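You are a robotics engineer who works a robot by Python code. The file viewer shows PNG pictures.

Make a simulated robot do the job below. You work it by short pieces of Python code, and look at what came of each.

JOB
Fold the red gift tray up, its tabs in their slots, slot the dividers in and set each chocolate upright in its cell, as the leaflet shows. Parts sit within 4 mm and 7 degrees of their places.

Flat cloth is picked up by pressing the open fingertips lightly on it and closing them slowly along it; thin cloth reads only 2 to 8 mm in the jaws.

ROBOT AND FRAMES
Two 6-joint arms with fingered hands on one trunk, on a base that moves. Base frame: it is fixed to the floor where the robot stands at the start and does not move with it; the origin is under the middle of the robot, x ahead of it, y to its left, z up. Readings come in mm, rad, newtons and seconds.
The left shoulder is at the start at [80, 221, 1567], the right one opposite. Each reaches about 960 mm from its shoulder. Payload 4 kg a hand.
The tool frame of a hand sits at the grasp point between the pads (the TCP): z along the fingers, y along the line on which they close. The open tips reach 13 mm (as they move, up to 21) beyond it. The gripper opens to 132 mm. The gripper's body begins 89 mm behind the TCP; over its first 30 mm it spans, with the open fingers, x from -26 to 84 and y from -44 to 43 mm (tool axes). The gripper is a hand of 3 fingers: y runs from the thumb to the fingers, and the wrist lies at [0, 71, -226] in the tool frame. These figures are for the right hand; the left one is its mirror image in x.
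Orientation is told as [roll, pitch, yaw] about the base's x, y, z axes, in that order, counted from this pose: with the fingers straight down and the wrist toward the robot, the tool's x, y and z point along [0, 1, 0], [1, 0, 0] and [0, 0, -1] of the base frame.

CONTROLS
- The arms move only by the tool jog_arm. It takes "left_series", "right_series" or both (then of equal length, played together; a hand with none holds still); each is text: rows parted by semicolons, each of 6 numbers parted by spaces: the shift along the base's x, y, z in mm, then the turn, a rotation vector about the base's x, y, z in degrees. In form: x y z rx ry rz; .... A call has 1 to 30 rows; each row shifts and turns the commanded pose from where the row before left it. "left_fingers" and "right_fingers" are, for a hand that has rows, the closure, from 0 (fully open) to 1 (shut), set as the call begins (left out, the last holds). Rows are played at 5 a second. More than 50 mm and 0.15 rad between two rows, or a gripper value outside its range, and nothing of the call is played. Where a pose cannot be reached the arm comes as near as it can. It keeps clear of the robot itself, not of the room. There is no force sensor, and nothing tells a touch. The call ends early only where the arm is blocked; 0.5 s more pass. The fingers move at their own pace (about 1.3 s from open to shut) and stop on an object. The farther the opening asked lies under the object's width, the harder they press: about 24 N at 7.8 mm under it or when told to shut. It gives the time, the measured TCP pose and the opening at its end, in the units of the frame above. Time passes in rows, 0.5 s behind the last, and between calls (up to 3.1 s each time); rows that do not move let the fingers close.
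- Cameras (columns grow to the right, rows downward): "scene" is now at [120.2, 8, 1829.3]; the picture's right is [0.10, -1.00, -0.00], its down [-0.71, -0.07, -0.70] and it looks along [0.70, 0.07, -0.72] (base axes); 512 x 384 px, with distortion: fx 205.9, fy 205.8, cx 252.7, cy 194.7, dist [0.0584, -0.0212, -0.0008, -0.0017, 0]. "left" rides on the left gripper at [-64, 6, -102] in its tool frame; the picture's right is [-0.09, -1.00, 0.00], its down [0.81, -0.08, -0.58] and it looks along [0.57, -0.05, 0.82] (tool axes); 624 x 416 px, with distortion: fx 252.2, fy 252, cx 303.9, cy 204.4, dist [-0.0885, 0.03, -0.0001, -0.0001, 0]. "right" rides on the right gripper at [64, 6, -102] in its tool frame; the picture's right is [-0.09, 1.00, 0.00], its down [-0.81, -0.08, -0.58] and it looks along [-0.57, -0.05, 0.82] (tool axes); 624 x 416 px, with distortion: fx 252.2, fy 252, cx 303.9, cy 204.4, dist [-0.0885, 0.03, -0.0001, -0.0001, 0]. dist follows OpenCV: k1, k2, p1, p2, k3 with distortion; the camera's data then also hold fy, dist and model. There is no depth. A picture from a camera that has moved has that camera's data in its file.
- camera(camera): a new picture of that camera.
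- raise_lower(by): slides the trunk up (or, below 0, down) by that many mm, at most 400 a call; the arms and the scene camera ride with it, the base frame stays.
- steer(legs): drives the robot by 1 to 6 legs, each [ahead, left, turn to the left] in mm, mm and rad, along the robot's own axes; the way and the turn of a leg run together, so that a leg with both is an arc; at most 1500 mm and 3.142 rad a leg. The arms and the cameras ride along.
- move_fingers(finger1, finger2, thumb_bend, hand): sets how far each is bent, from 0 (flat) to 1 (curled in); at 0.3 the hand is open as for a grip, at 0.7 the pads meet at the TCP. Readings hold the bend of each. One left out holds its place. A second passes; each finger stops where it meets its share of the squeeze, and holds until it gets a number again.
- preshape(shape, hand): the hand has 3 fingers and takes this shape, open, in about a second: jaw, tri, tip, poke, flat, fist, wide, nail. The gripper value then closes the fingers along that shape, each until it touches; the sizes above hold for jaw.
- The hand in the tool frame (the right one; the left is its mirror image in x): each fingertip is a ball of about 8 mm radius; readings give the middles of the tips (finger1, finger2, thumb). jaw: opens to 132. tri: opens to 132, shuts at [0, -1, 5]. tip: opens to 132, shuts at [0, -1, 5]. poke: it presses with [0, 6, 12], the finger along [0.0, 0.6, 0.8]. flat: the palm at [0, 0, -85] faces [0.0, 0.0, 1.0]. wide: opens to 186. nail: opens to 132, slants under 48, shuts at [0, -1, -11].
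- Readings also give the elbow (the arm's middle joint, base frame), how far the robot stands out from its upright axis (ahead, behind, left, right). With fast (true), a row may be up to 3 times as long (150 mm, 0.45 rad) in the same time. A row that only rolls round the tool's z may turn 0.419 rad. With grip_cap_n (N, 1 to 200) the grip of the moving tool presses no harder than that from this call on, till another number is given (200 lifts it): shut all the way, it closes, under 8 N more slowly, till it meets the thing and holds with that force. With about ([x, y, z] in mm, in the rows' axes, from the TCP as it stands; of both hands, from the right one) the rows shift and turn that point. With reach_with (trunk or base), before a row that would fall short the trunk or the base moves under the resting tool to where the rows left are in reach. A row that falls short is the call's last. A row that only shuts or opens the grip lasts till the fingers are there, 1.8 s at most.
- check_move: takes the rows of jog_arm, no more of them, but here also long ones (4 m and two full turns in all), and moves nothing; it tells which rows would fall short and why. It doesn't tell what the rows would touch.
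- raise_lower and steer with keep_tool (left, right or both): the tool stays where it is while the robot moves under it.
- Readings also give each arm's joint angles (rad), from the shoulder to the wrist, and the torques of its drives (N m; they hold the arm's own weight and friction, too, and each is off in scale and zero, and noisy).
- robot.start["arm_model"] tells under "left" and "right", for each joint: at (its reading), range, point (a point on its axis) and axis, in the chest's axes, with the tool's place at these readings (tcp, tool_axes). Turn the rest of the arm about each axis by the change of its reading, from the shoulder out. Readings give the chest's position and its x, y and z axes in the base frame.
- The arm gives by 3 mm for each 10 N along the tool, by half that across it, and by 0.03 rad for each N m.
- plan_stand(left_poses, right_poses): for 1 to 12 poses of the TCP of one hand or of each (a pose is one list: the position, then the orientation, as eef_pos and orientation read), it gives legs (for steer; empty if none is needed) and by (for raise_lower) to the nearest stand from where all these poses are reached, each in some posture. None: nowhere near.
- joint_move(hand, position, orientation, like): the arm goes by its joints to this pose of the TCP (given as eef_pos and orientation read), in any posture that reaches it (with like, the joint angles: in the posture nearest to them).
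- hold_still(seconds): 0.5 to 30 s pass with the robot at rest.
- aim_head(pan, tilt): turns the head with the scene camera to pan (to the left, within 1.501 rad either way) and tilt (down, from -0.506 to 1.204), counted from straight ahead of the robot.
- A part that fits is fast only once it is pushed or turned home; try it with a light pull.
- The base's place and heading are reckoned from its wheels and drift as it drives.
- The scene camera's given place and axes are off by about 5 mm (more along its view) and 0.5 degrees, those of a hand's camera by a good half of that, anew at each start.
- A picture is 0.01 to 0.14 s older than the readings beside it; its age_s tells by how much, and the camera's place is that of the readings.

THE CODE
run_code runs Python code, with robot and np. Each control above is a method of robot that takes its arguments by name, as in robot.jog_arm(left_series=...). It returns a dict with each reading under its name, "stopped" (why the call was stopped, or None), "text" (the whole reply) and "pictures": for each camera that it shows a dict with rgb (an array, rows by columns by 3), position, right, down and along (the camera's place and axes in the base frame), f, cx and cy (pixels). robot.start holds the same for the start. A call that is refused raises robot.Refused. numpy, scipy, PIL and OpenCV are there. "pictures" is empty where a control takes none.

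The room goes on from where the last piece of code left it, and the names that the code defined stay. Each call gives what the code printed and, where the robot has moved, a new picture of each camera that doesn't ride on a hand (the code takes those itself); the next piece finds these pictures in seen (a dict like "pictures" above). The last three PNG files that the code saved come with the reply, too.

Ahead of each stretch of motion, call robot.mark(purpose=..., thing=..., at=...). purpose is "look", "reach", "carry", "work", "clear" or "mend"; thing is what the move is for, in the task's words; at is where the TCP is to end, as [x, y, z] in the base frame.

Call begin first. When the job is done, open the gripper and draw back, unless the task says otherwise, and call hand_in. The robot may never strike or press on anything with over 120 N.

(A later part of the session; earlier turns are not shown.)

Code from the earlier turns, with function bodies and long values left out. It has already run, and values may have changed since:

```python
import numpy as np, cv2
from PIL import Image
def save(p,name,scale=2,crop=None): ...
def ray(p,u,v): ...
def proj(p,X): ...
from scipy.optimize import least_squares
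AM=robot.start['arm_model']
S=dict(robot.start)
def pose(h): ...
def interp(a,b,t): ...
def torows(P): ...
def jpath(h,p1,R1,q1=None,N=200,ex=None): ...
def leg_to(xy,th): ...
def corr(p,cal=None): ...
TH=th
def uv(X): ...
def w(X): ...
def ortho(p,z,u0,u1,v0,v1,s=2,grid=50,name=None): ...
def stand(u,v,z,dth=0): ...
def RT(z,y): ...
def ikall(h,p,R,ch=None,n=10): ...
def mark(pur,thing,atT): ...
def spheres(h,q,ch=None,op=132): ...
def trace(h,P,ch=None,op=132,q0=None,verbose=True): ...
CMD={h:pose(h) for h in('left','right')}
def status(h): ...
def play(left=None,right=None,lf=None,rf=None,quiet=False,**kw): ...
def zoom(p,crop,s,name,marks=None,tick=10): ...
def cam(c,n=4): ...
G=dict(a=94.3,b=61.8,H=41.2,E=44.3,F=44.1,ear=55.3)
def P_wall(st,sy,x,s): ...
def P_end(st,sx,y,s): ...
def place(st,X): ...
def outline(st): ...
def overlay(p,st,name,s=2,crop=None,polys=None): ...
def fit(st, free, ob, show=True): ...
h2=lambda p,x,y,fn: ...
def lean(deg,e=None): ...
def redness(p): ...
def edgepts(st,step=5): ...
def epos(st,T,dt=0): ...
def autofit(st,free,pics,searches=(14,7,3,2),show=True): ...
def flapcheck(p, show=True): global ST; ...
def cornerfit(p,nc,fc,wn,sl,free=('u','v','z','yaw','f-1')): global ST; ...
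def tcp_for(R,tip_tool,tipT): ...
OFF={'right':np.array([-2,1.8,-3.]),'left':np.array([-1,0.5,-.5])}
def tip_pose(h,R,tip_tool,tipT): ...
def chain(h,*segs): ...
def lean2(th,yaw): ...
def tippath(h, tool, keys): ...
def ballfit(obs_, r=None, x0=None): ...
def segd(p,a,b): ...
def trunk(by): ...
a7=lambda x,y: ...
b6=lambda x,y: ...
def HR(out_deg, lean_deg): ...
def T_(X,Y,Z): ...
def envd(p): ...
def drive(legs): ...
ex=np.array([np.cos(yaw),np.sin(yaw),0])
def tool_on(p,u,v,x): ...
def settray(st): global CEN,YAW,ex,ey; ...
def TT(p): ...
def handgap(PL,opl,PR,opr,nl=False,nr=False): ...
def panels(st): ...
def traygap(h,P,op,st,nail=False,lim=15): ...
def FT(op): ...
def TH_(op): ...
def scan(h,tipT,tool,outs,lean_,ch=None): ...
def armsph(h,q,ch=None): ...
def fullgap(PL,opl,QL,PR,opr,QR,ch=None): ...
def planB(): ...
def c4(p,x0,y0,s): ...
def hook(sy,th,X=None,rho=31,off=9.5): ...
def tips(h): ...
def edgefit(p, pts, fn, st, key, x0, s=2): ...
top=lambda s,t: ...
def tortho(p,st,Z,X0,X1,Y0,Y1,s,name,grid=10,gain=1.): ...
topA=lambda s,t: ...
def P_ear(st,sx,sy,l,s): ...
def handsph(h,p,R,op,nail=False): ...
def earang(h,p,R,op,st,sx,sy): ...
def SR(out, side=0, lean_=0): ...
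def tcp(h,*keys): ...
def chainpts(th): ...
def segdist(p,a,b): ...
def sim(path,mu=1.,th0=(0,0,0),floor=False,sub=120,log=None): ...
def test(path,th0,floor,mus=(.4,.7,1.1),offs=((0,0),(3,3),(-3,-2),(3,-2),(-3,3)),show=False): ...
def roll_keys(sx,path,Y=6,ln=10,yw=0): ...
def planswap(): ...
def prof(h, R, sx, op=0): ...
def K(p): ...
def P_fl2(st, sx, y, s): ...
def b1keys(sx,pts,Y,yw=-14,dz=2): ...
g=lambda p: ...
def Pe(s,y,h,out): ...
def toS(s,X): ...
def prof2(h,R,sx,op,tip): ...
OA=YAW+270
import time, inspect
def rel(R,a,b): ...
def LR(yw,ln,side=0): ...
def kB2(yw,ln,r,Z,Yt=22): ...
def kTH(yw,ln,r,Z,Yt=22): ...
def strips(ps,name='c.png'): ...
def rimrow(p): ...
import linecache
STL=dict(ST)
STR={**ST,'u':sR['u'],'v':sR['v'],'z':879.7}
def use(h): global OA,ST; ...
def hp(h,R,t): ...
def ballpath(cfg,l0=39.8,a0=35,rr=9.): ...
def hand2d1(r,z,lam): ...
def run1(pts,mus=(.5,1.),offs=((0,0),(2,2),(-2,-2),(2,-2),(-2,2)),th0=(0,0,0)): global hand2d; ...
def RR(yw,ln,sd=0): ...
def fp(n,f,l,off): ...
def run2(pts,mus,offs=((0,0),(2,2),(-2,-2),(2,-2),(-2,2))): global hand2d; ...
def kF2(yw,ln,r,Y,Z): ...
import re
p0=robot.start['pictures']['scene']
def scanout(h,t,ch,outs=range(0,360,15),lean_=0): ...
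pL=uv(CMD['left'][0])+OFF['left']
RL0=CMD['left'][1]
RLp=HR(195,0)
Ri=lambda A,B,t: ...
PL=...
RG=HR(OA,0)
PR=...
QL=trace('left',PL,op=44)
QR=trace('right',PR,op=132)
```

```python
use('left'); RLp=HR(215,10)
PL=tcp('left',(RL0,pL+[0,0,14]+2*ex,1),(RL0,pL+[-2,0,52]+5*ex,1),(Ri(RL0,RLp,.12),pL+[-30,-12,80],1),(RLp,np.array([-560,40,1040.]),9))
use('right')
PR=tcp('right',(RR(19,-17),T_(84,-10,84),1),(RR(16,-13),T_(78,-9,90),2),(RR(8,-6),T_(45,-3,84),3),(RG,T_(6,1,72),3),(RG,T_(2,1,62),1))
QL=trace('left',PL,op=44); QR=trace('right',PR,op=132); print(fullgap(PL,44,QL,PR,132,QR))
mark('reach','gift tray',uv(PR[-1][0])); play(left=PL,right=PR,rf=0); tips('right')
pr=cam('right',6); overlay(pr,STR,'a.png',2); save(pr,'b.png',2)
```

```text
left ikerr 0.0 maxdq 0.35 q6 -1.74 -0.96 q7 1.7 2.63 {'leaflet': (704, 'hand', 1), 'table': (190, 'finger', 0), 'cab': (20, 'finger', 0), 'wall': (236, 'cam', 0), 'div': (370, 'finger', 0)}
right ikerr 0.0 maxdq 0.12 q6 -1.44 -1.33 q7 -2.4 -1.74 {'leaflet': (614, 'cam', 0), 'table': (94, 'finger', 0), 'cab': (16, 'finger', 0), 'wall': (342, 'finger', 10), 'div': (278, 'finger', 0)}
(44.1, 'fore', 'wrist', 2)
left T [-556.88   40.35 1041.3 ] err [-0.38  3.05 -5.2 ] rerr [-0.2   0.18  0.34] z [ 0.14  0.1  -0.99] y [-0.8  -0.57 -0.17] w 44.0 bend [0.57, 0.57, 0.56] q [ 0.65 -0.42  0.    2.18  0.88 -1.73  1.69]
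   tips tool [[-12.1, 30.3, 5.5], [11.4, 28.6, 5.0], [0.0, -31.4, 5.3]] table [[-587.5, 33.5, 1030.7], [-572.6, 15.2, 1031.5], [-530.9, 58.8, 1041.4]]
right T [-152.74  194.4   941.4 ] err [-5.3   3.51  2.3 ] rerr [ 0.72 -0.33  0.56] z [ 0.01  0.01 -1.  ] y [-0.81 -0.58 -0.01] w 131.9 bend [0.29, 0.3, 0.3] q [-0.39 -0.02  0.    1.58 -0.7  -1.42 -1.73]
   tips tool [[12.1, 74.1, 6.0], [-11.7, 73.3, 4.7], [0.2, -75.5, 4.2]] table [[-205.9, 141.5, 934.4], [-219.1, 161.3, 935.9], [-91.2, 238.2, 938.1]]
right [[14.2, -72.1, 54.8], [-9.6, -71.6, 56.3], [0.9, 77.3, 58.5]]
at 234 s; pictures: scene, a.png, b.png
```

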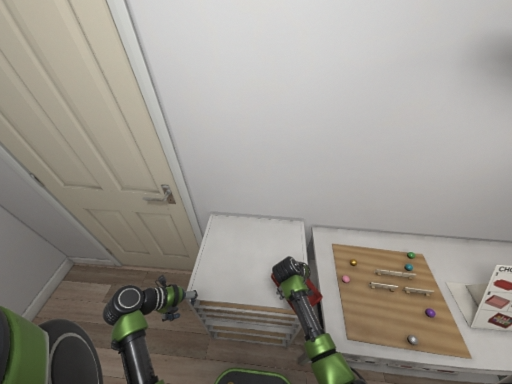

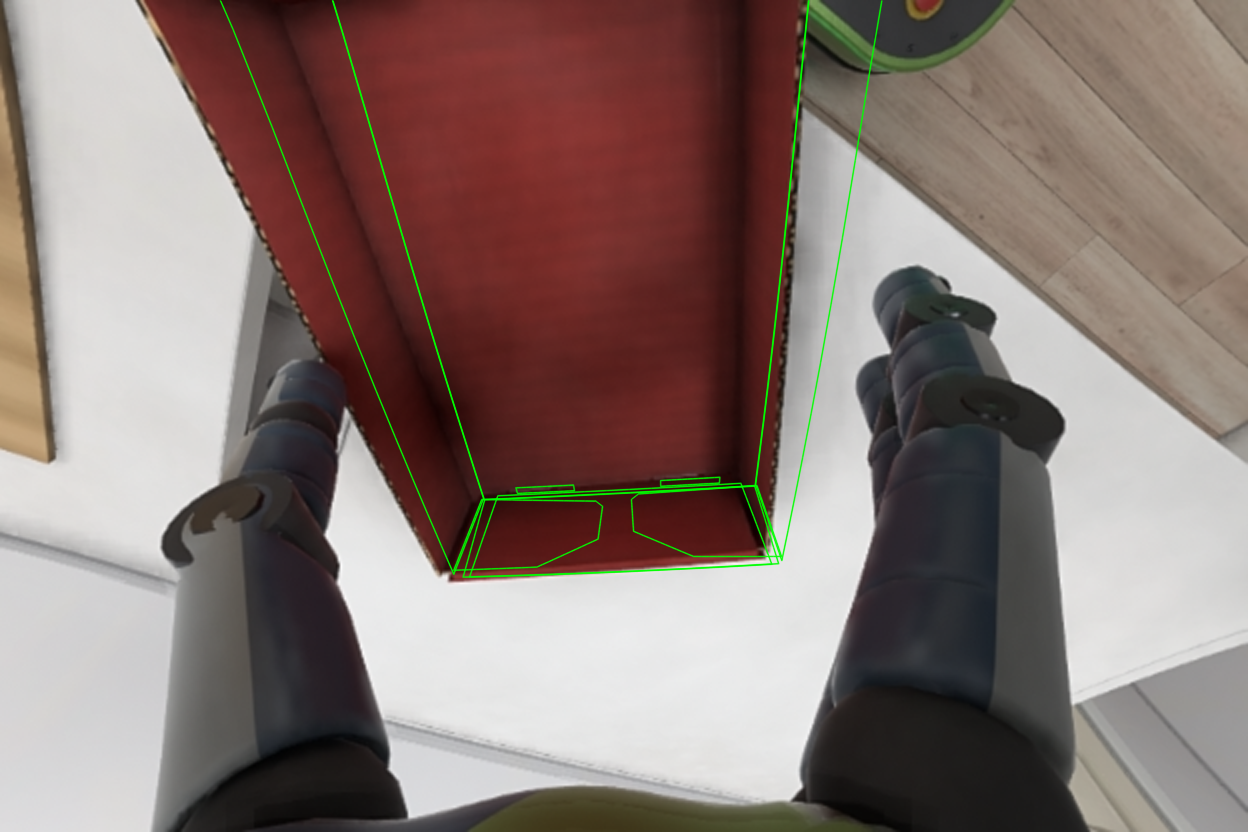

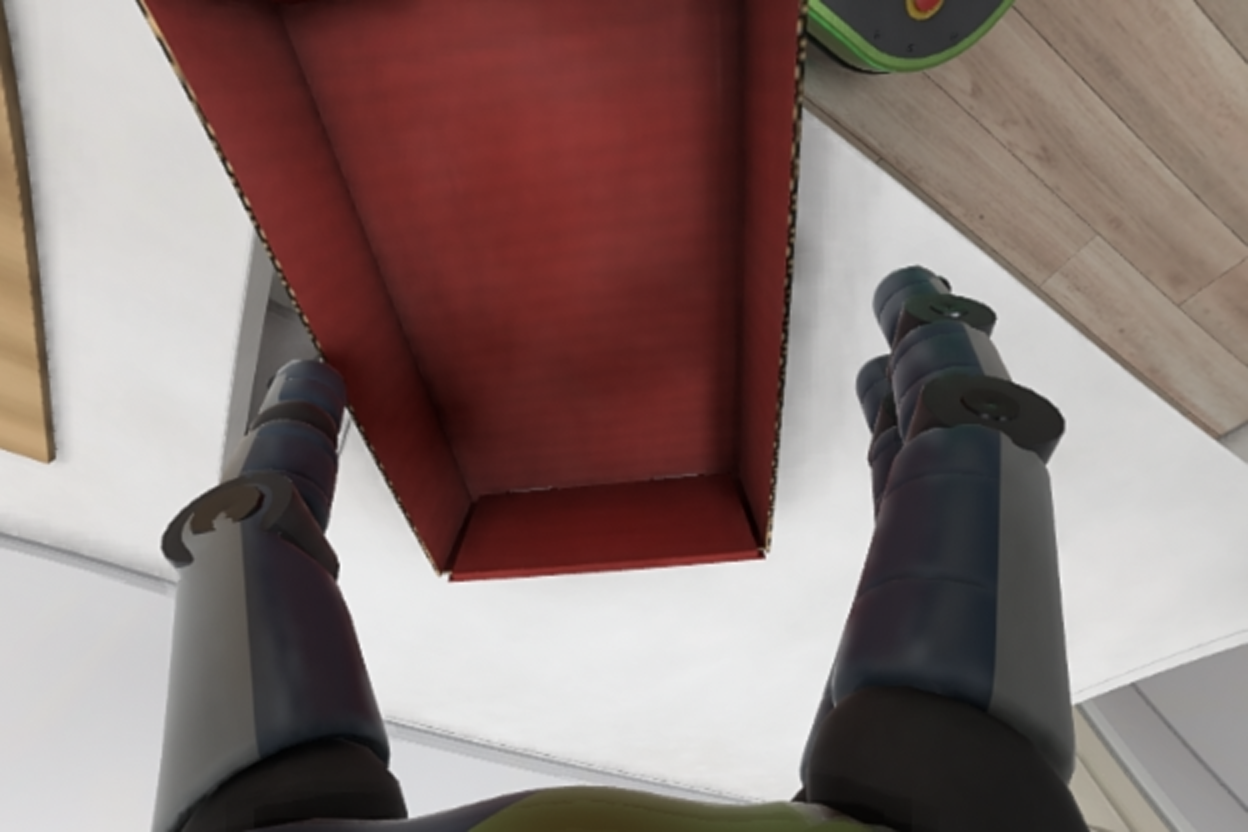

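```python
def lfit(st,free,pts=(),lines=(),show=True):
    # pts: (p,u,v,fn(st)); lines: (p,[(u,v)..] at 1x,fn(st)->(A,B)) in model coordinates
    def f(x):
        s=dict(st); s.update(zip(free,x)); r=[]
        for p,u,v,fn in pts: r+=list(proj(corr(p),w(place(s,fn(s))))[0]-[u,v])
        for p,uvs,fn in lines:
            A,B=w(place(s,np.array(fn(s),float))); pc=corr(p); o=np.array(pc['position']); n=np.cross(A-o,B-o); n/=np.linalg.norm(n)
            r+=[n@ray(pc,u,v)[1]/np.linalg.norm(ray(pc,u,v)[1])*p['f'] for u,v in uvs]
        return np.array(r)
    r=least_squares(f,[st.get(k,0) for k in free]); s=dict(st); s.update(zip(free,map(float,r.x)))
    if show: print({k:round(s[k],2) for k in free},'res',r.fun.round(1))
    return s
x2=lambda *q:[(a/2-.25,b/2-.25) for a,b in q]
WT=lambda sy:(lambda s:(P_wall(s,sy,-90,41.5),P_wall(s,sy,90,41.5)))
FLn=lambda sy:(lambda s:([-90,sy*60.2,1],[90,sy*60.2,1]))
pts=[h2(pr,449,581,lambda s:P_end(s,-1,60.9,G['E'])+[-1,0,.5]),h2(pr,764,558,lambda s:P_end(s,-1,-60.9,G['E'])+[-1,0,.5]),h2(pr,443,573,lambda s:P_wall(s,1,-95.2,41.5)),h2(pr,767,551,lambda s:P_wall(s,-1,-95.2,41.5))]
lines=[(pr,x2((150,15),(245,200),(310,330)),WT(1)),(pr,x2((803,20),(794,200),(781,400)),WT(-1)),(pr,x2((290,35),(380,275)),FLn(1)),(pr,x2((520,490),(680,477)),lambda s:([-90.8,-50,1],[-90.8,50,1]))]
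s=lfit(STR,('u','v','yaw','w+1','w-1'),pts,lines); s_=lfit(s,('u','v','z','yaw','w+1','w-1'),pts,lines)
STR.update(s); use('right'); tips('right'); overlay(pr,STR,'a.png',2)
```

```text
{'u': -144.89, 'v': 199.3, 'yaw': -51.85, 'w+1': 85.91, 'w-1': 88.43} res [ 0.3  0.  -0.  -0.3 -1.1  1.4  0.2  0.2 -0.1 -0.4 -0.5 -0.2  0.1  0.3  0.7 -0.5 -0.  -0.8]
{'u': -144.97, 'v': 199.5, 'z': 879.42, 'yaw': -51.84, 'w+1': 85.81, 'w-1': 88.27} res [ 0.4 -0.  -0.2 -0.3 -1.   1.4  0.2  0.1 -0.1 -0.4 -0.5 -0.1  0.1  0.2  0.7 -0.5  0.  -0.8]
right [[7.7, -83.7, 54.8], [-16.0, -81.8, 56.3], [2.6, 66.3, 58.5]]
at 234 s; pictures: a.png
```

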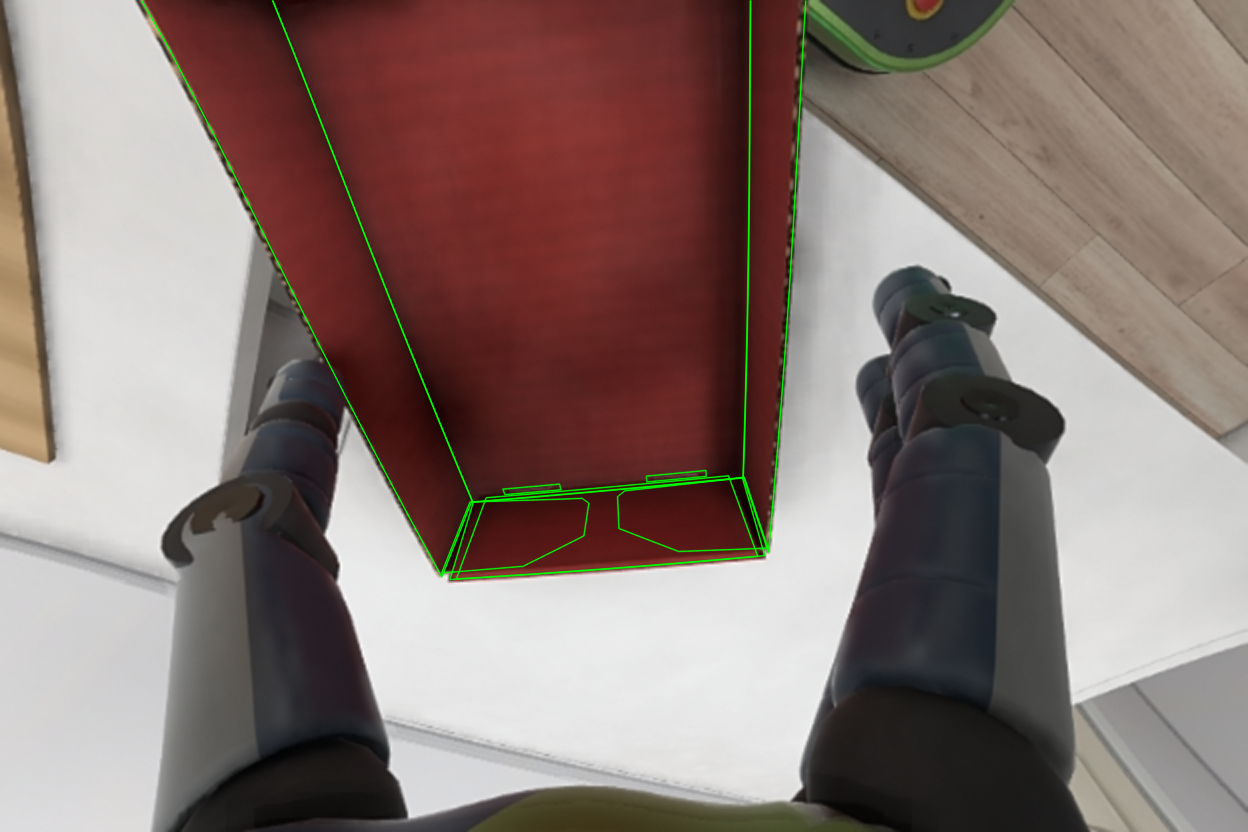

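```python
OFF['right']=np.array([-5.3,3.3,2.4]); RG=HR(OA-.5,-.8)
P=tcp('right',(RG,T_(0,0,59),1),(RG,T_(0,0,52),1),(RG,T_(0,0,44),1),(RG,T_(0,0,38),1))
mark('reach','gift tray',uv(P[-1][0])); play(right=P); tips('right')
play(right=[CMD['right']]*2,rf=1,grip_cap_n=6); tips('right')
pr=cam('right',6); overlay(pr,{**STR,'w+1':90,'w-1':90},'a.png',2)
```

```text
right T [-145.08  198.52  916.6 ] err [-5.49  2.52  1.4 ] rerr [ 1.08 -0.46  0.16] z [-0.    0.01 -1.  ] y [-0.79 -0.61 -0.  ] w 131.9 bend [0.29, 0.29, 0.28] q [-0.36 -0.01  0.    1.5  -0.69 -1.32 -1.74]
   tips tool [[12.1, 75.0, 4.6], [-11.8, 75.5, 5.7], [0.2, -77.1, 4.0]] table [[-196.9, 143.0, 911.6], [-212.0, 161.6, 910.7], [-84.1, 245.7, 912.9]]
right [[12.1, -75.7, 32.0], [-11.8, -76.0, 31.1], [1.1, 76.5, 33.3]]
right T [-144.94  198.48  916.7 ] err [-5.35  2.49  1.5 ] rerr [ 1.15 -0.56  0.05] z [-0.    0.01 -1.  ] y [-0.79 -0.61 -0.01] w 131.3 bend [0.31, 0.31, 0.29] q [-0.36 -0.01  0.    1.5  -0.69 -1.32 -1.74]
   tips tool [[11.5, 72.4, 5.9], [-11.6, 72.5, 5.9], [-0.7, -73.9, 4.8]] table [[-195.2, 145.2, 910.3], [-209.4, 163.4, 910.5], [-86.9, 244.3, 912.4]]
right [[11.5, -73.0, 30.7], [-11.6, -72.9, 30.9], [0.4, 73.4, 32.8]]
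at 237 s; pictures: scene, a.png
```

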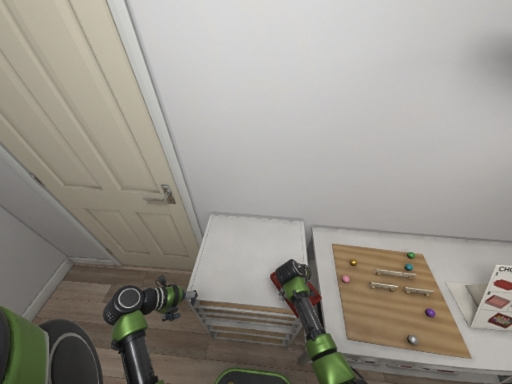

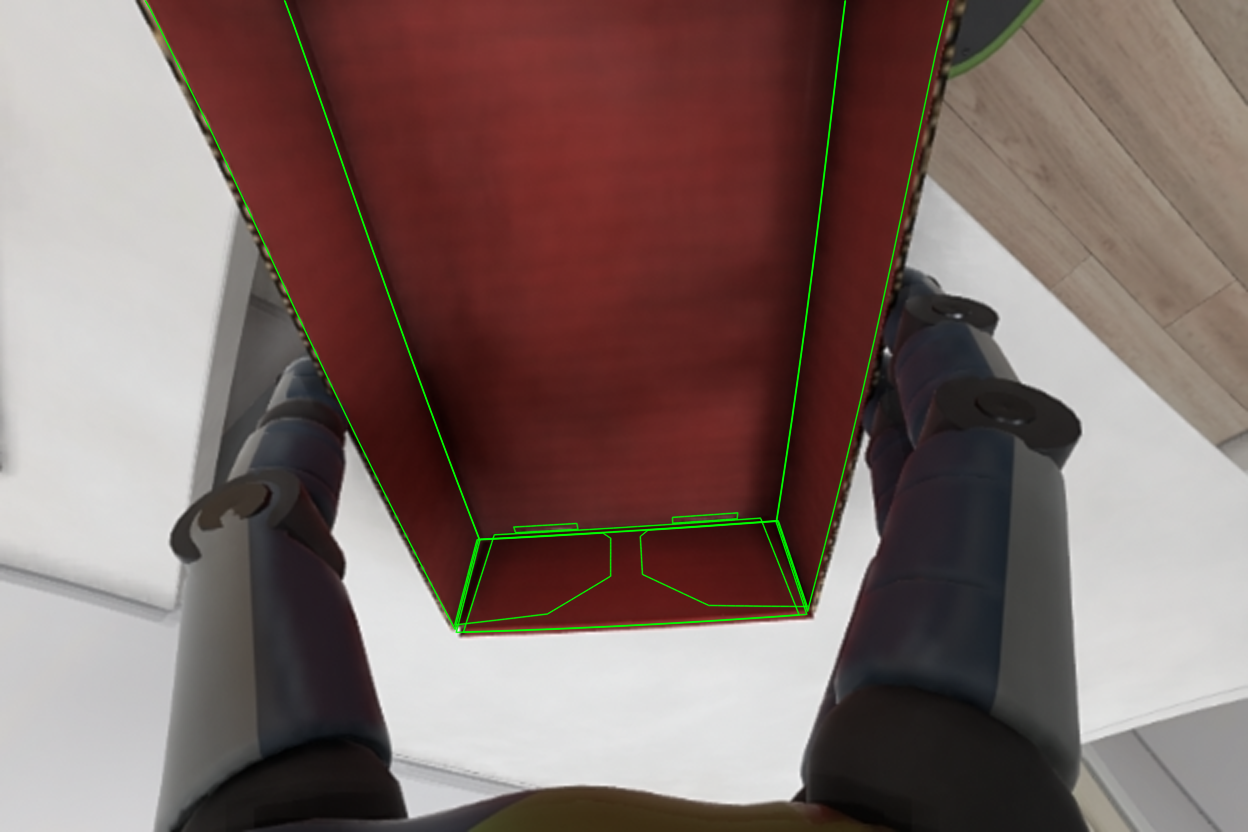

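```python
pr_g=pr
P=tcp('right',(RG,T_(0,0,46),1),(RG,T_(0,0,62),1))
mark('carry','gift tray',uv(P[-1][0])); play(right=P,grip_cap_n=9); tips('right')
pr=cam('right',4); overlay(pr,{**STR,'w+1':90,'w-1':90,'z':STR['z']+24},'a.png',2)
print(S['stands out'],uv(np.r_[S['robot x, y, heading'][:2],0]))
```

```text
right T [-143.99  198.21  939.7 ] err [-4.4   2.21  0.5 ] rerr [ 0.76 -0.42  0.16] z [-0.  0. -1.] y [-0.79 -0.61  0.  ] w 130.4 bend [0.33, 0.33, 0.3] q [-0.36 -0.02  0.    1.58 -0.68 -1.38 -1.79]
   tips tool [[11.8, 69.0, 7.3], [-11.6, 69.1, 6.8], [0.2, -69.4, 5.8]] table [[-191.3, 146.6, 932.3], [-205.7, 165.0, 933.0], [-89.1, 240.6, 933.9]]
right [[12.8, -69.0, 52.7], [-10.6, -69.0, 53.4], [2.0, 69.4, 54.3]]
[530.0, 290.0, 424.0, 313.0] [-286.42 -280.06    0.  ]
at 238 s; pictures: scene, a.png
```

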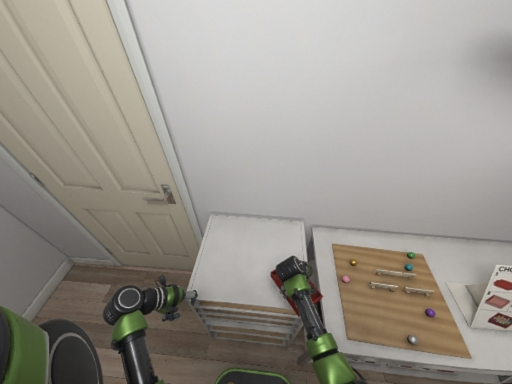

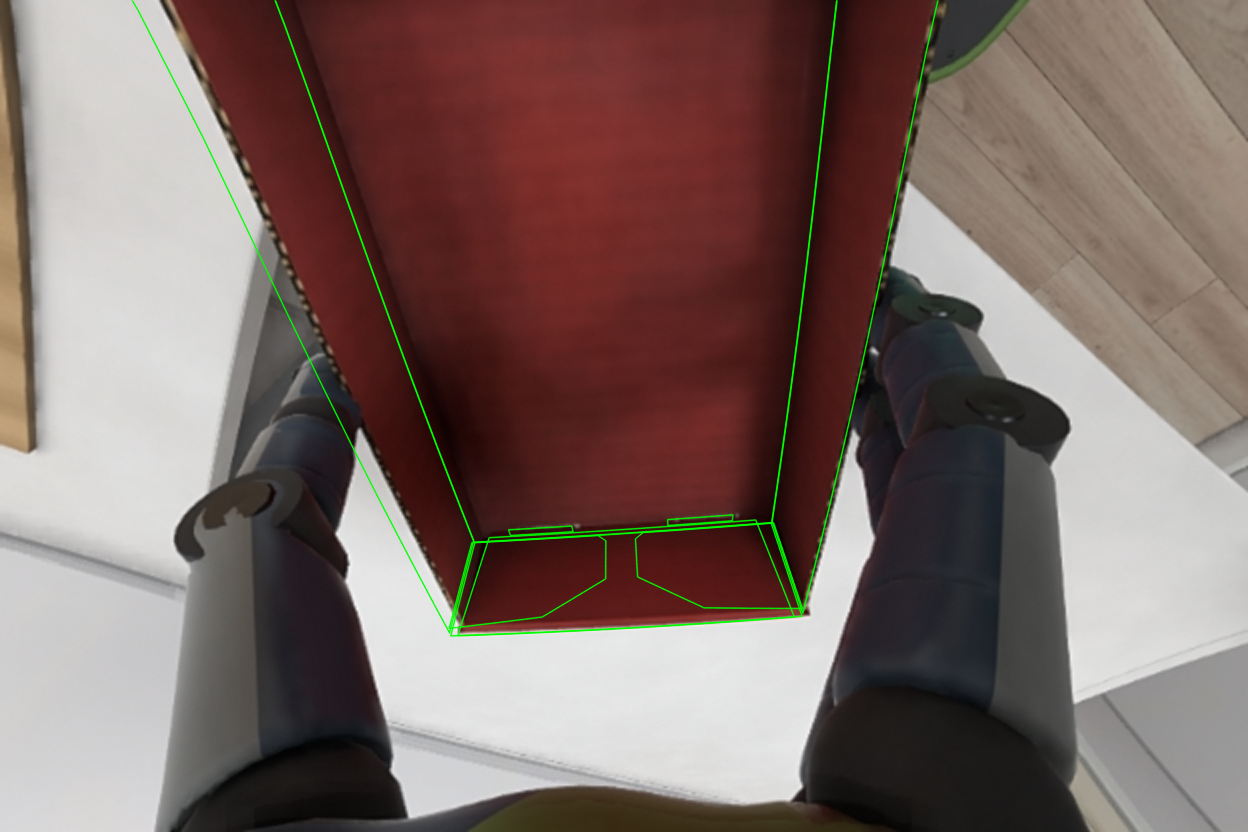

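```python
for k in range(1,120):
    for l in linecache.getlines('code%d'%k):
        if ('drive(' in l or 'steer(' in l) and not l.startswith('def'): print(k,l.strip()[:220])
print(uv(S['right_elbow']),uv(S['left_elbow']),S['head pan, tilt'])
ps=cam('scene',4); ortho(ps,0,-700,500,-400,300,0.8,100,'a.png')
```

```text
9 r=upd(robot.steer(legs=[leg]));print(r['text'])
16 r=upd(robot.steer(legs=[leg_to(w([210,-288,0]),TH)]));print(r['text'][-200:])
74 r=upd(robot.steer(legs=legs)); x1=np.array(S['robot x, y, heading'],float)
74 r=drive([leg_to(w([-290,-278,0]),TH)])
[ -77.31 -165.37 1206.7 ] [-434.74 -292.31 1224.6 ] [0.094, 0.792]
at 238 s; pictures: a.png
```

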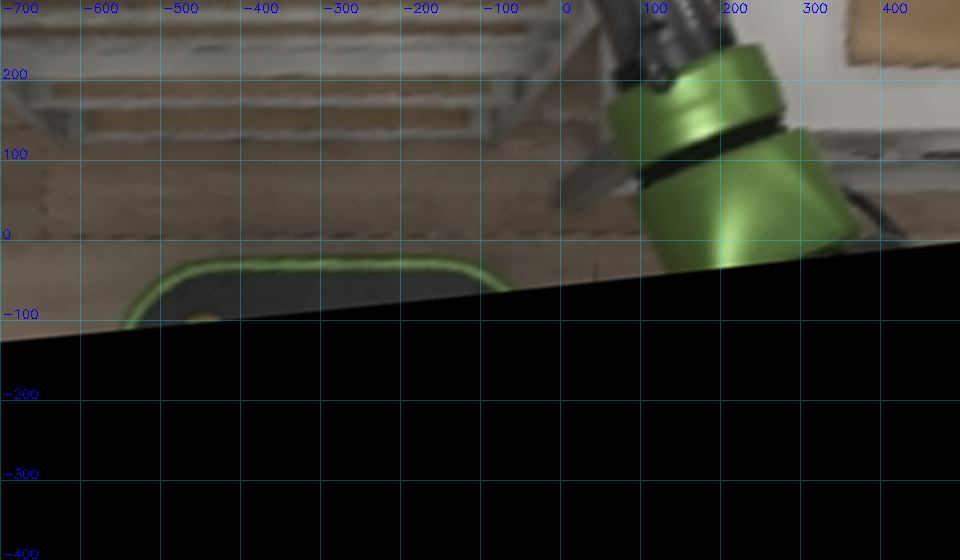

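```python
mark('carry','gift tray',uv(CMD['right'][0])+[556,-5,0])
r=drive([leg_to(w([270,-285,0]),TH)])
pr=cam('right',4); ps=cam('scene',8); save(pr,'a.png',2); ortho(ps,826,0,620,0,520,2,50,'b.png')
```

```text
robot [ 263.86 -291.78    0.  ] -0.71 []
right T [412.77 182.42 939.3 ] err [-9.3  1.8  0.1] rerr [ 0.57 -0.58  0.34] z [-0.  0. -1.] y [-0.8 -0.6 -0. ] w 131.0 bend [0.33, 0.33, 0.3] q [-0.36 -0.02  0.    1.58 -0.68 -1.38 -1.79]
   tips tool [[11.9, 68.8, 6.5], [-11.6, 69.1, 6.8], [0.2, -69.4, 5.8]] table [[364.6, 131.8, 932.8], [350.4, 150.5, 932.5], [468.6, 223.7, 933.5]]
left T [  -2.54   33.28 1039.7 ] err [-4.02  1.3  -6.8 ] rerr [-0.33  0.29  0.62] z [ 0.14  0.09 -0.99] y [-0.81 -0.56 -0.17] w 44.0 bend [0.57, 0.57, 0.56] q [ 0.65 -0.42  0.    2.18  0.88 -1.73  1.69]
   tips tool [[-12.1, 30.3, 5.5], [11.4, 28.6, 5.0], [0.0, -31.4, 5.3]] table [[-33.3, 27.0, 1029.2], [-18.7, 8.4, 1030.0], [23.8, 51.2, 1039.7]]
at 241 s; pictures: scene, a.png, b.png
```

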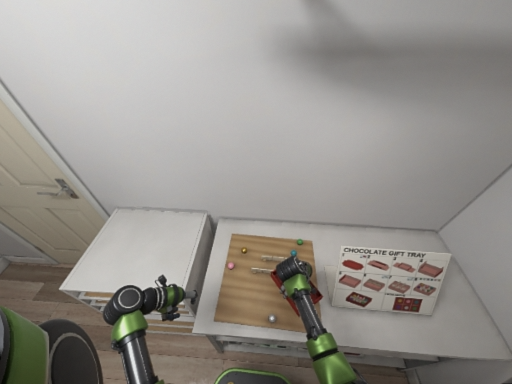

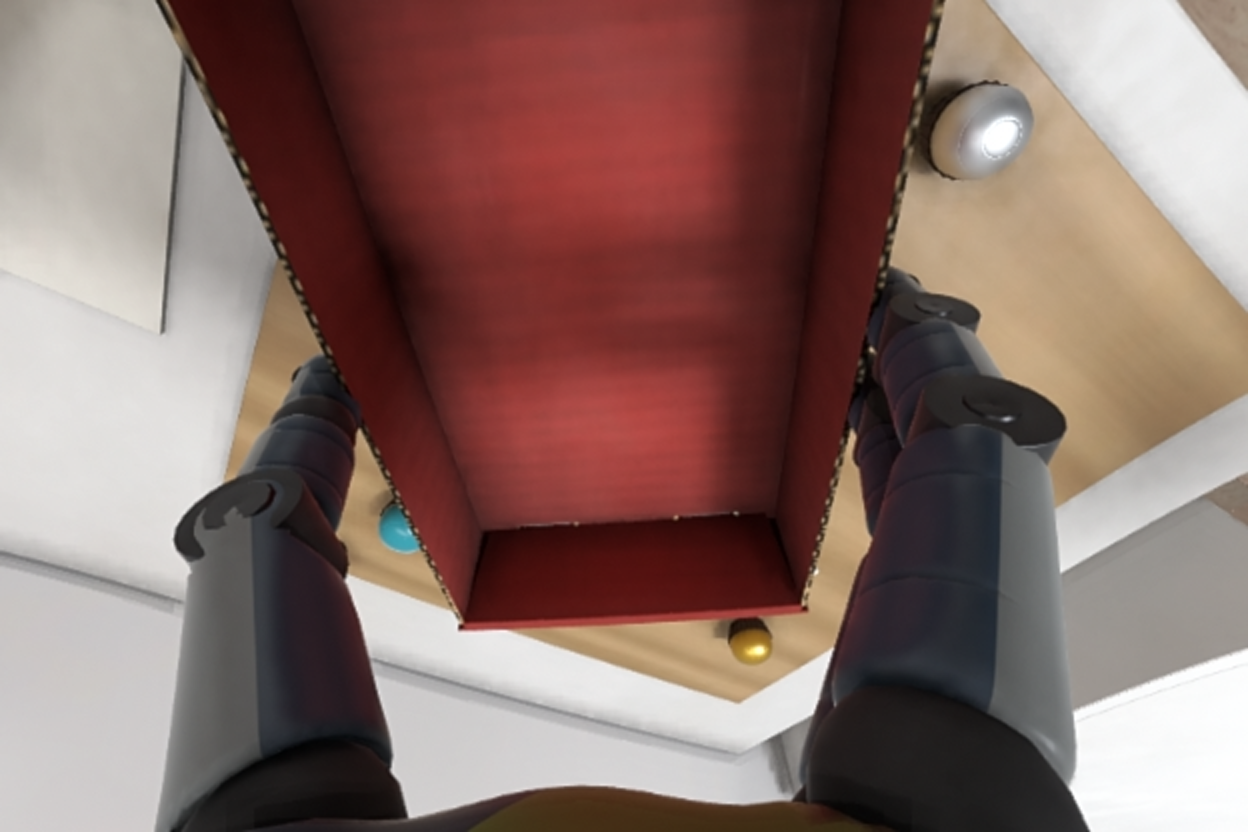

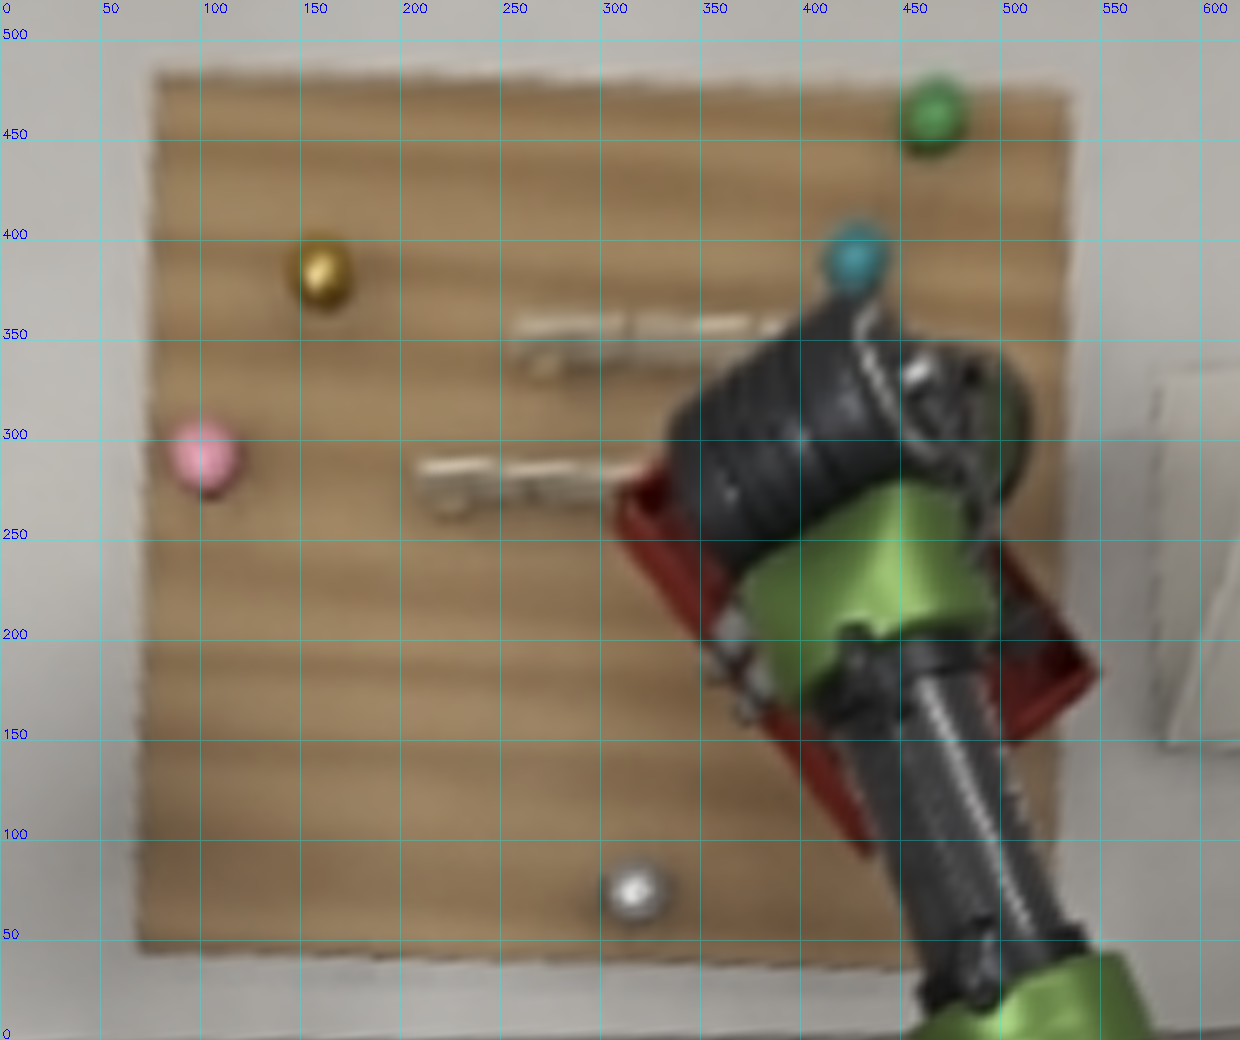

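```python
ps=cam('scene',24); zoom(ps,(325,240,455,320),9,'a.png')
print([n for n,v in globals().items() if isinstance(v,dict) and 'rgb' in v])
```

```text
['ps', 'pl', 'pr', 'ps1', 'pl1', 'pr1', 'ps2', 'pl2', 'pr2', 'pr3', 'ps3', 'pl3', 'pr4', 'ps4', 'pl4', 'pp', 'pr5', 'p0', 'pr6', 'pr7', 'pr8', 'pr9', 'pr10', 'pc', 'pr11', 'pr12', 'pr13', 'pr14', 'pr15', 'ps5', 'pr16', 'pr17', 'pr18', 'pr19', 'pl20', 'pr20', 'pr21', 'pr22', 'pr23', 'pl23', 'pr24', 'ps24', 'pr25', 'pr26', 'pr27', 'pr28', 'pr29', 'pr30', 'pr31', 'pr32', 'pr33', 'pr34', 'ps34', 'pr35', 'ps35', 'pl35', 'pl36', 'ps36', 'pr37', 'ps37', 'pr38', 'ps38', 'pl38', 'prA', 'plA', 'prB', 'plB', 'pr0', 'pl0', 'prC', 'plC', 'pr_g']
at 241 s; pictures: a.png
```

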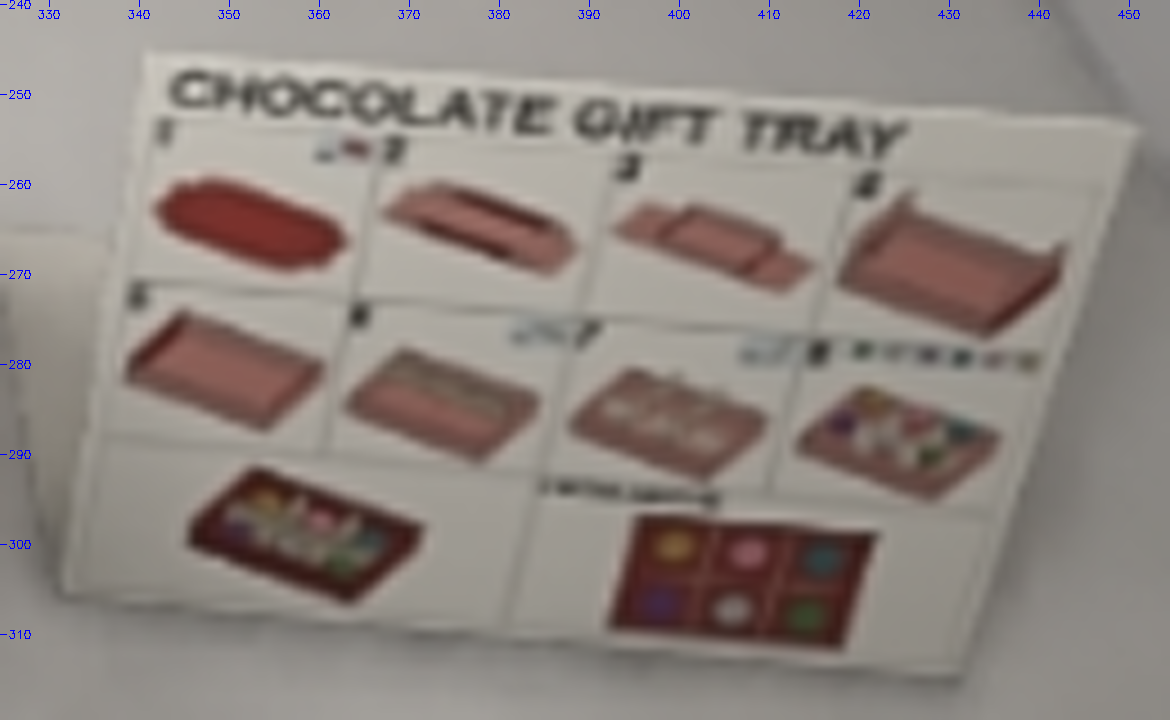

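```python
OFF['right']=uv(pose('right')[0])-uv(CMD['right'][0])+[0,0,1.]
RP=HR(269,-.8)
P=tcp('right',(Ri(CMD['right'][1],RP,.5),np.array([300,172,936.]),4),(RP,np.array([196,156,918.]),4))
Q=trace('right',P,op=132); print(fullgap([pose('left')],44,[np.array(S['left_joint angles'])],P,132,Q))
mark('carry','gift tray',[196,156,864]); play(right=P)
trunk(-43)
pr=cam('right',4); ps=cam('scene',6); save(pr,'a.png',2); ortho(ps,826,0,620,0,520,2,50,'b.png')
```

```text
right ikerr 0.0 maxdq 0.07 q6 -1.36 -1.01 q7 -2.2 -1.81 {'leaflet': (92, 'finger', 0), 'table': (78, 'finger', 8), 'cab': (257, 'finger', 8), 'wall': (338, 'finger', 4), 'div': (45, 'finger', 8)}
(119.3, 'thumb prox', 'fore', 8)
right T [195.83 158.71 916.8 ] err [-9.47  4.51 -0.1 ] rerr [0.57 0.22 0.5 ] z [-0. -0. -1.] y [-0.01 -1.    0.  ] w 131.0 bend [0.33, 0.33, 0.3] q [-0.78  0.11  0.    1.36 -0.56 -1.01 -2.17]
   tips tool [[11.9, 68.8, 6.5], [-11.6, 69.1, 6.8], [0.2, -69.4, 5.8]] table [[207.1, 89.8, 910.5], [183.6, 89.7, 910.3], [196.6, 228.1, 910.7]]
chest [660.1, -383.6, 1539.2] []
right T [195.41 158.02 874.6 ] err [-9.89  3.82  0.7 ] rerr [0.58 0.45 0.27] z [-0.01 -0.   -1.  ] y [-0.01 -1.    0.  ] w 129.9 bend [0.33, 0.33, 0.31] q [-0.78  0.11  0.    1.36 -0.56 -1.01 -2.17]
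   tips tool [[11.9, 68.8, 6.5], [-12.0, 67.9, 7.8], [-0.5, -69.5, 4.5]] table [[206.4, 89.1, 868.3], [182.5, 90.3, 867.2], [195.8, 227.5, 869.8]]
at 245 s; pictures: scene, a.png, b.png
```

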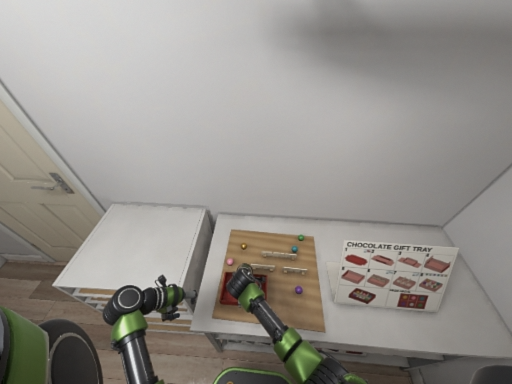

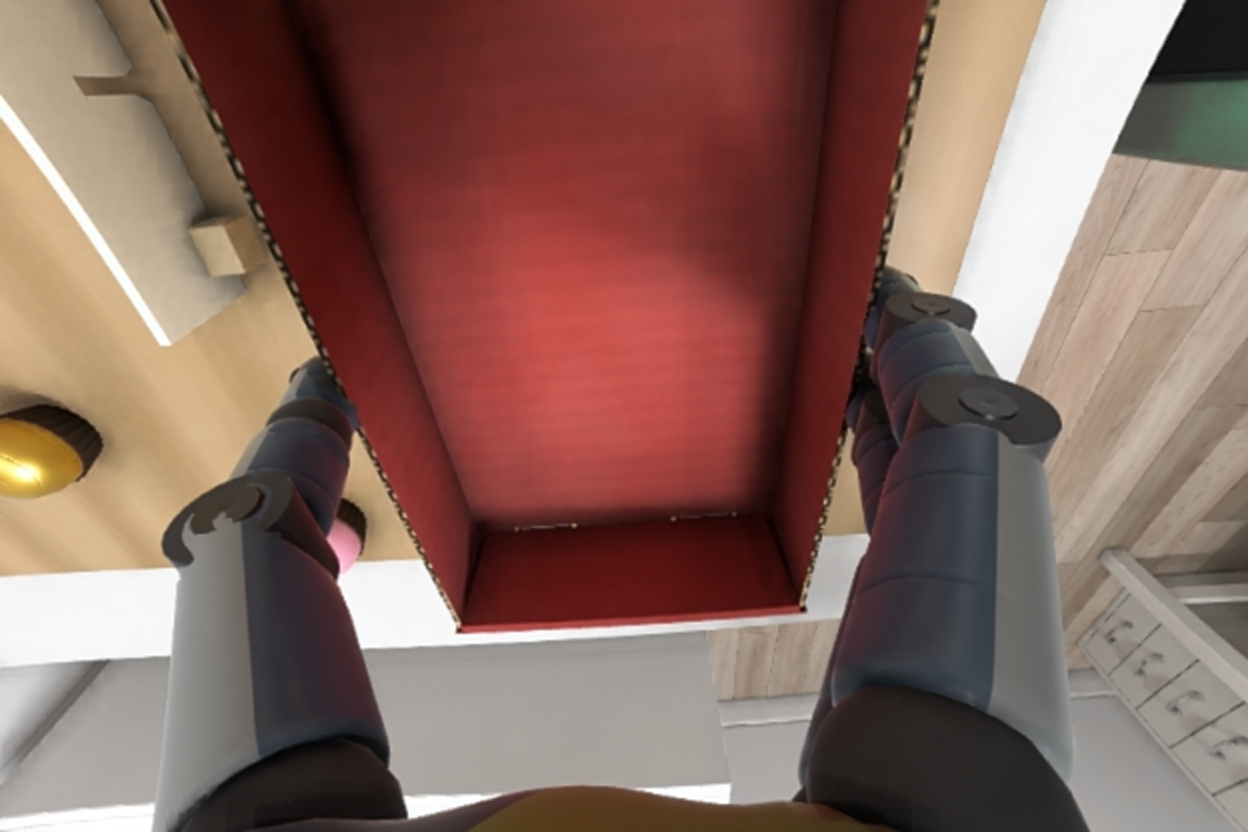

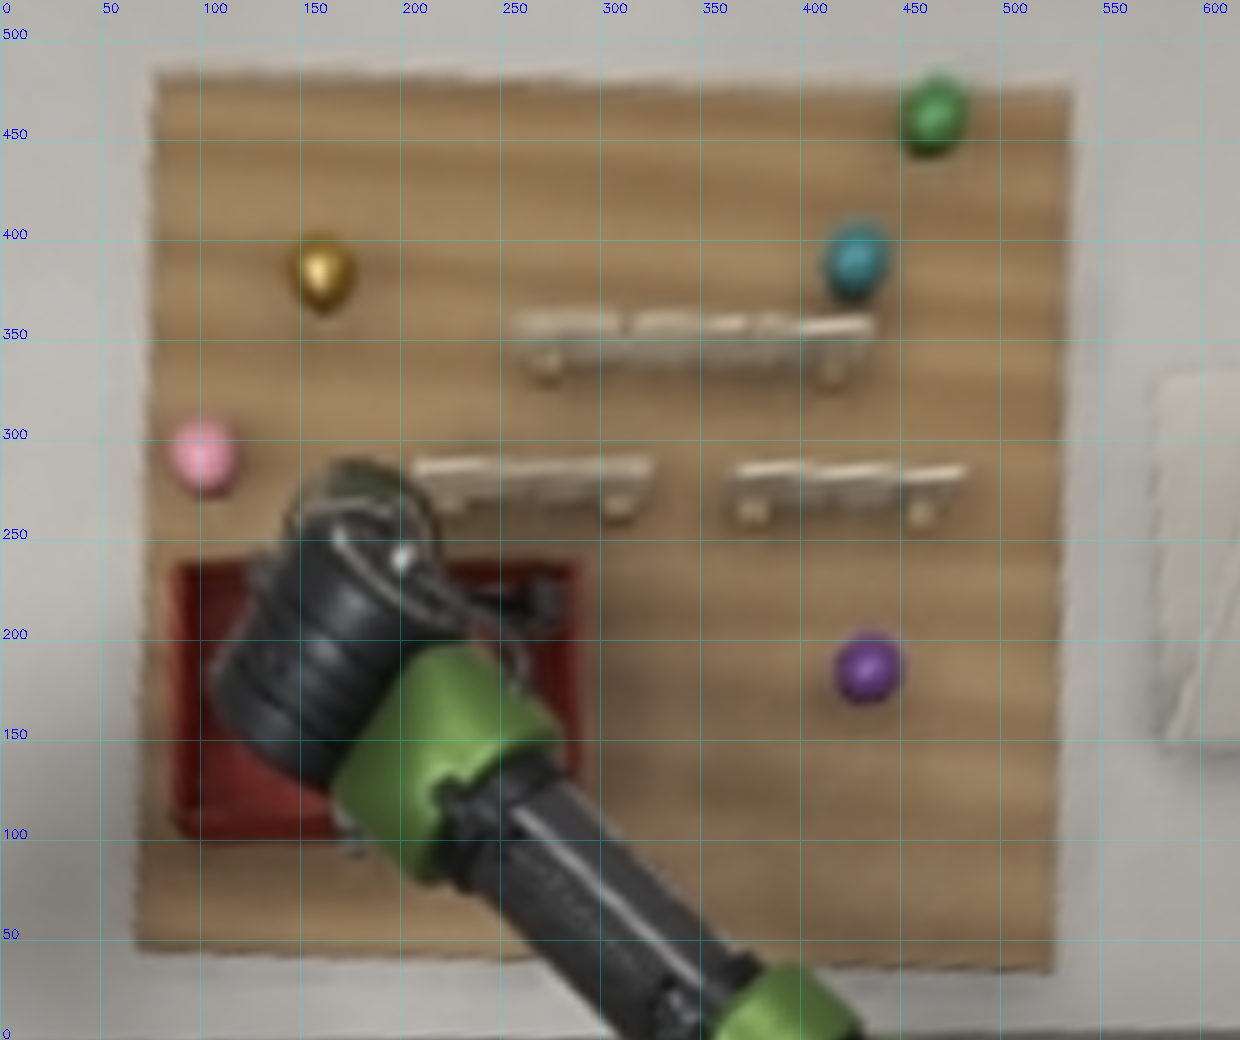

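```python
OFF['right']=np.array([-9.7,4.0,1.2]); prT0=pr
P=tcp('right',(RP,np.array([195.6,158,867.]),1),(RP,np.array([195.6,158,862.5]),1))
play(right=P)
pr=cam('right',4); prT1=pr
STR.update({'u':195.6,'v':158,'z':826.5,'yaw':-.7,'w+1':91.5,'w-1':91.5}); use('right'); overlay(pr,STR,'a.png',2)
```

```text
right T [196.47 158.38 863.8 ] err [-8.83  4.38  2.5 ] rerr [0.69 0.45 0.27] z [-0.01 -0.   -1.  ] y [-0.01 -1.    0.  ] w 129.7 bend [0.33, 0.33, 0.31] q [-0.78  0.12  0.    1.32 -0.57 -0.98 -2.15]
   tips tool [[11.9, 68.8, 6.5], [-12.0, 67.9, 7.8], [-0.5, -69.5, 4.5]] table [[207.4, 89.4, 857.3], [183.5, 90.6, 856.2], [196.8, 227.9, 859.2]]
at 246 s; pictures: scene, a.png
```

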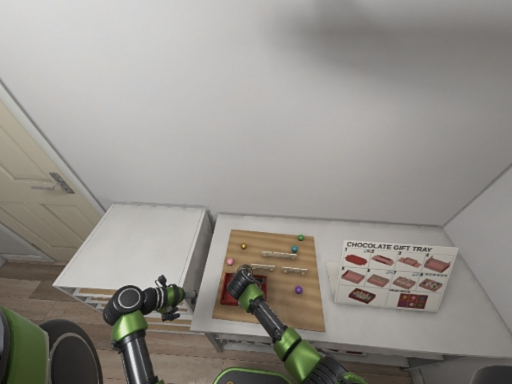

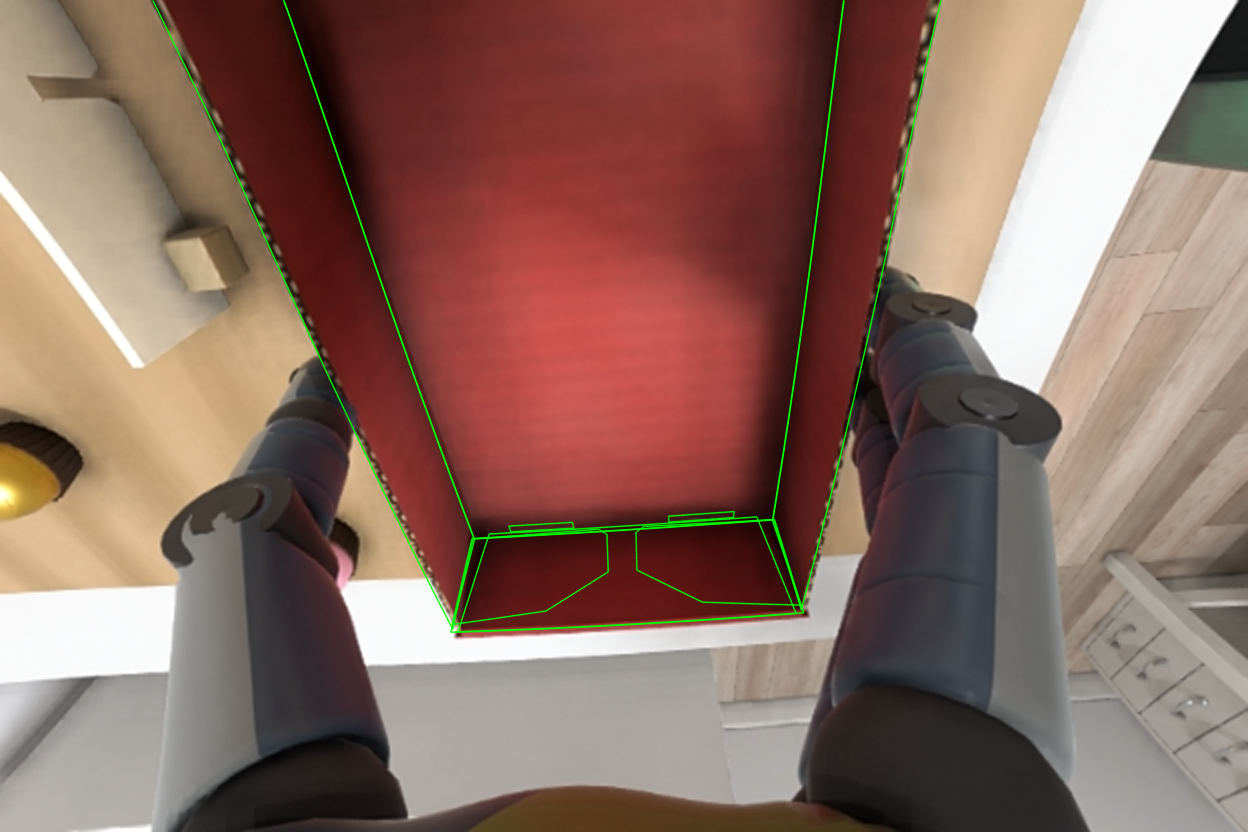

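```python
mark('clear','gift tray',[196,158,905])
P=tcp('right',(RP,np.array([195.6,158,862.5]),2),(RP,np.array([195.6,158,872]),1),(RP,np.array([196,159,900]),1))
play(right=P,rf=0,grip_cap_n=200)
prT2=cam('right',6)
RD=HR(268.7,-.8)
P=tcp('right',(RD,np.array([225,195,912]),1),(RD,np.array([325,310,905]),3),(RD,np.array([345,334,888]),1))
trace('right',P,op=40)
mark('reach','long divider',[346,335,856]); play(right=P,rf=1-28/132)
prD=cam('right',8); overlay(prT2,{**STR,'w+1':90,'w-1':90},'a.png',2); save(prD,'b.png',2)
```

```text
right T [195.72 158.08 898.4 ] err [-9.98  3.08 -0.4 ] rerr [0.58 0.45 0.27] z [-0.01 -0.   -1.  ] y [-0.01 -1.    0.  ] w 131.3 bend [0.33, 0.32, 0.3] q [-0.78  0.1   0.    1.45 -0.53 -1.07 -2.21]
   tips tool [[11.9, 68.3, 7.5], [-12.0, 70.0, 6.9], [-0.1, -72.0, 4.8]] table [[206.7, 89.6, 891.1], [182.8, 88.2, 891.9], [196.5, 230.1, 893.3]]
right ikerr 0.0 maxdq 0.15 q6 -1.08 -0.78 q7 -2.72 -2.24 {'leaflet': (147, 'cam', 5), 'table': (48, 'finger', 5), 'cab': (254, 'finger', 0), 'wall': (205, 'finger', 5), 'div': (12, 'finger', 5)}
Traceback (most recent call last):
  File "code215", line 8, in <module>
    mark('reach','long divider',[346,335,856]); play(right=P,rf=1-28/132)
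                                                ~~~~^^^^^^^^^^^^^^^^^^^^^
  File "code19", line 20, in play
    r=upd(robot.jog_arm(**a))
          ~~~~~~~~~~~~~^^^^^
Refused: row 2 steps farther than a row can; nothing moved
at 247 s; pictures: scene
```

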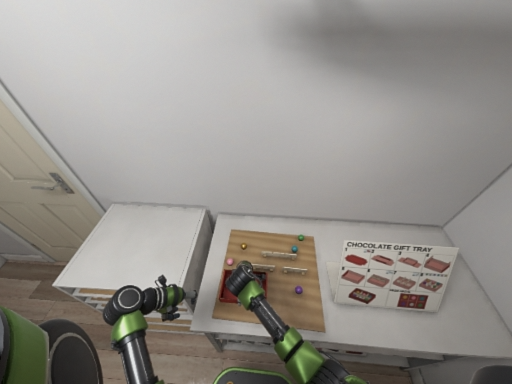

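```python
pr=cam('right',6); overlay(pr,{**STR,'w+1':90,'w-1':90},'a.png',2); overlay(prT2,{**STR,'w+1':90,'w-1':90},'b.png',2); status('right')
```

```text
right T [195.72 158.08 898.4 ] err [-9.98  3.08 -0.4 ] rerr [0.58 0.45 0.27] z [-0.01 -0.   -1.  ] y [-0.01 -1.    0.  ] w 131.3 bend [0.33, 0.32, 0.3] q [-0.78  0.1   0.    1.45 -0.53 -1.07 -2.21]
   tips tool [[11.9, 68.3, 7.5], [-12.0, 70.0, 6.9], [-0.1, -72.0, 4.8]] table [[206.7, 89.6, 891.1], [182.8, 88.2, 891.9], [196.5, 230.1, 893.3]]
at 247 s; pictures: a.png, b.png
```

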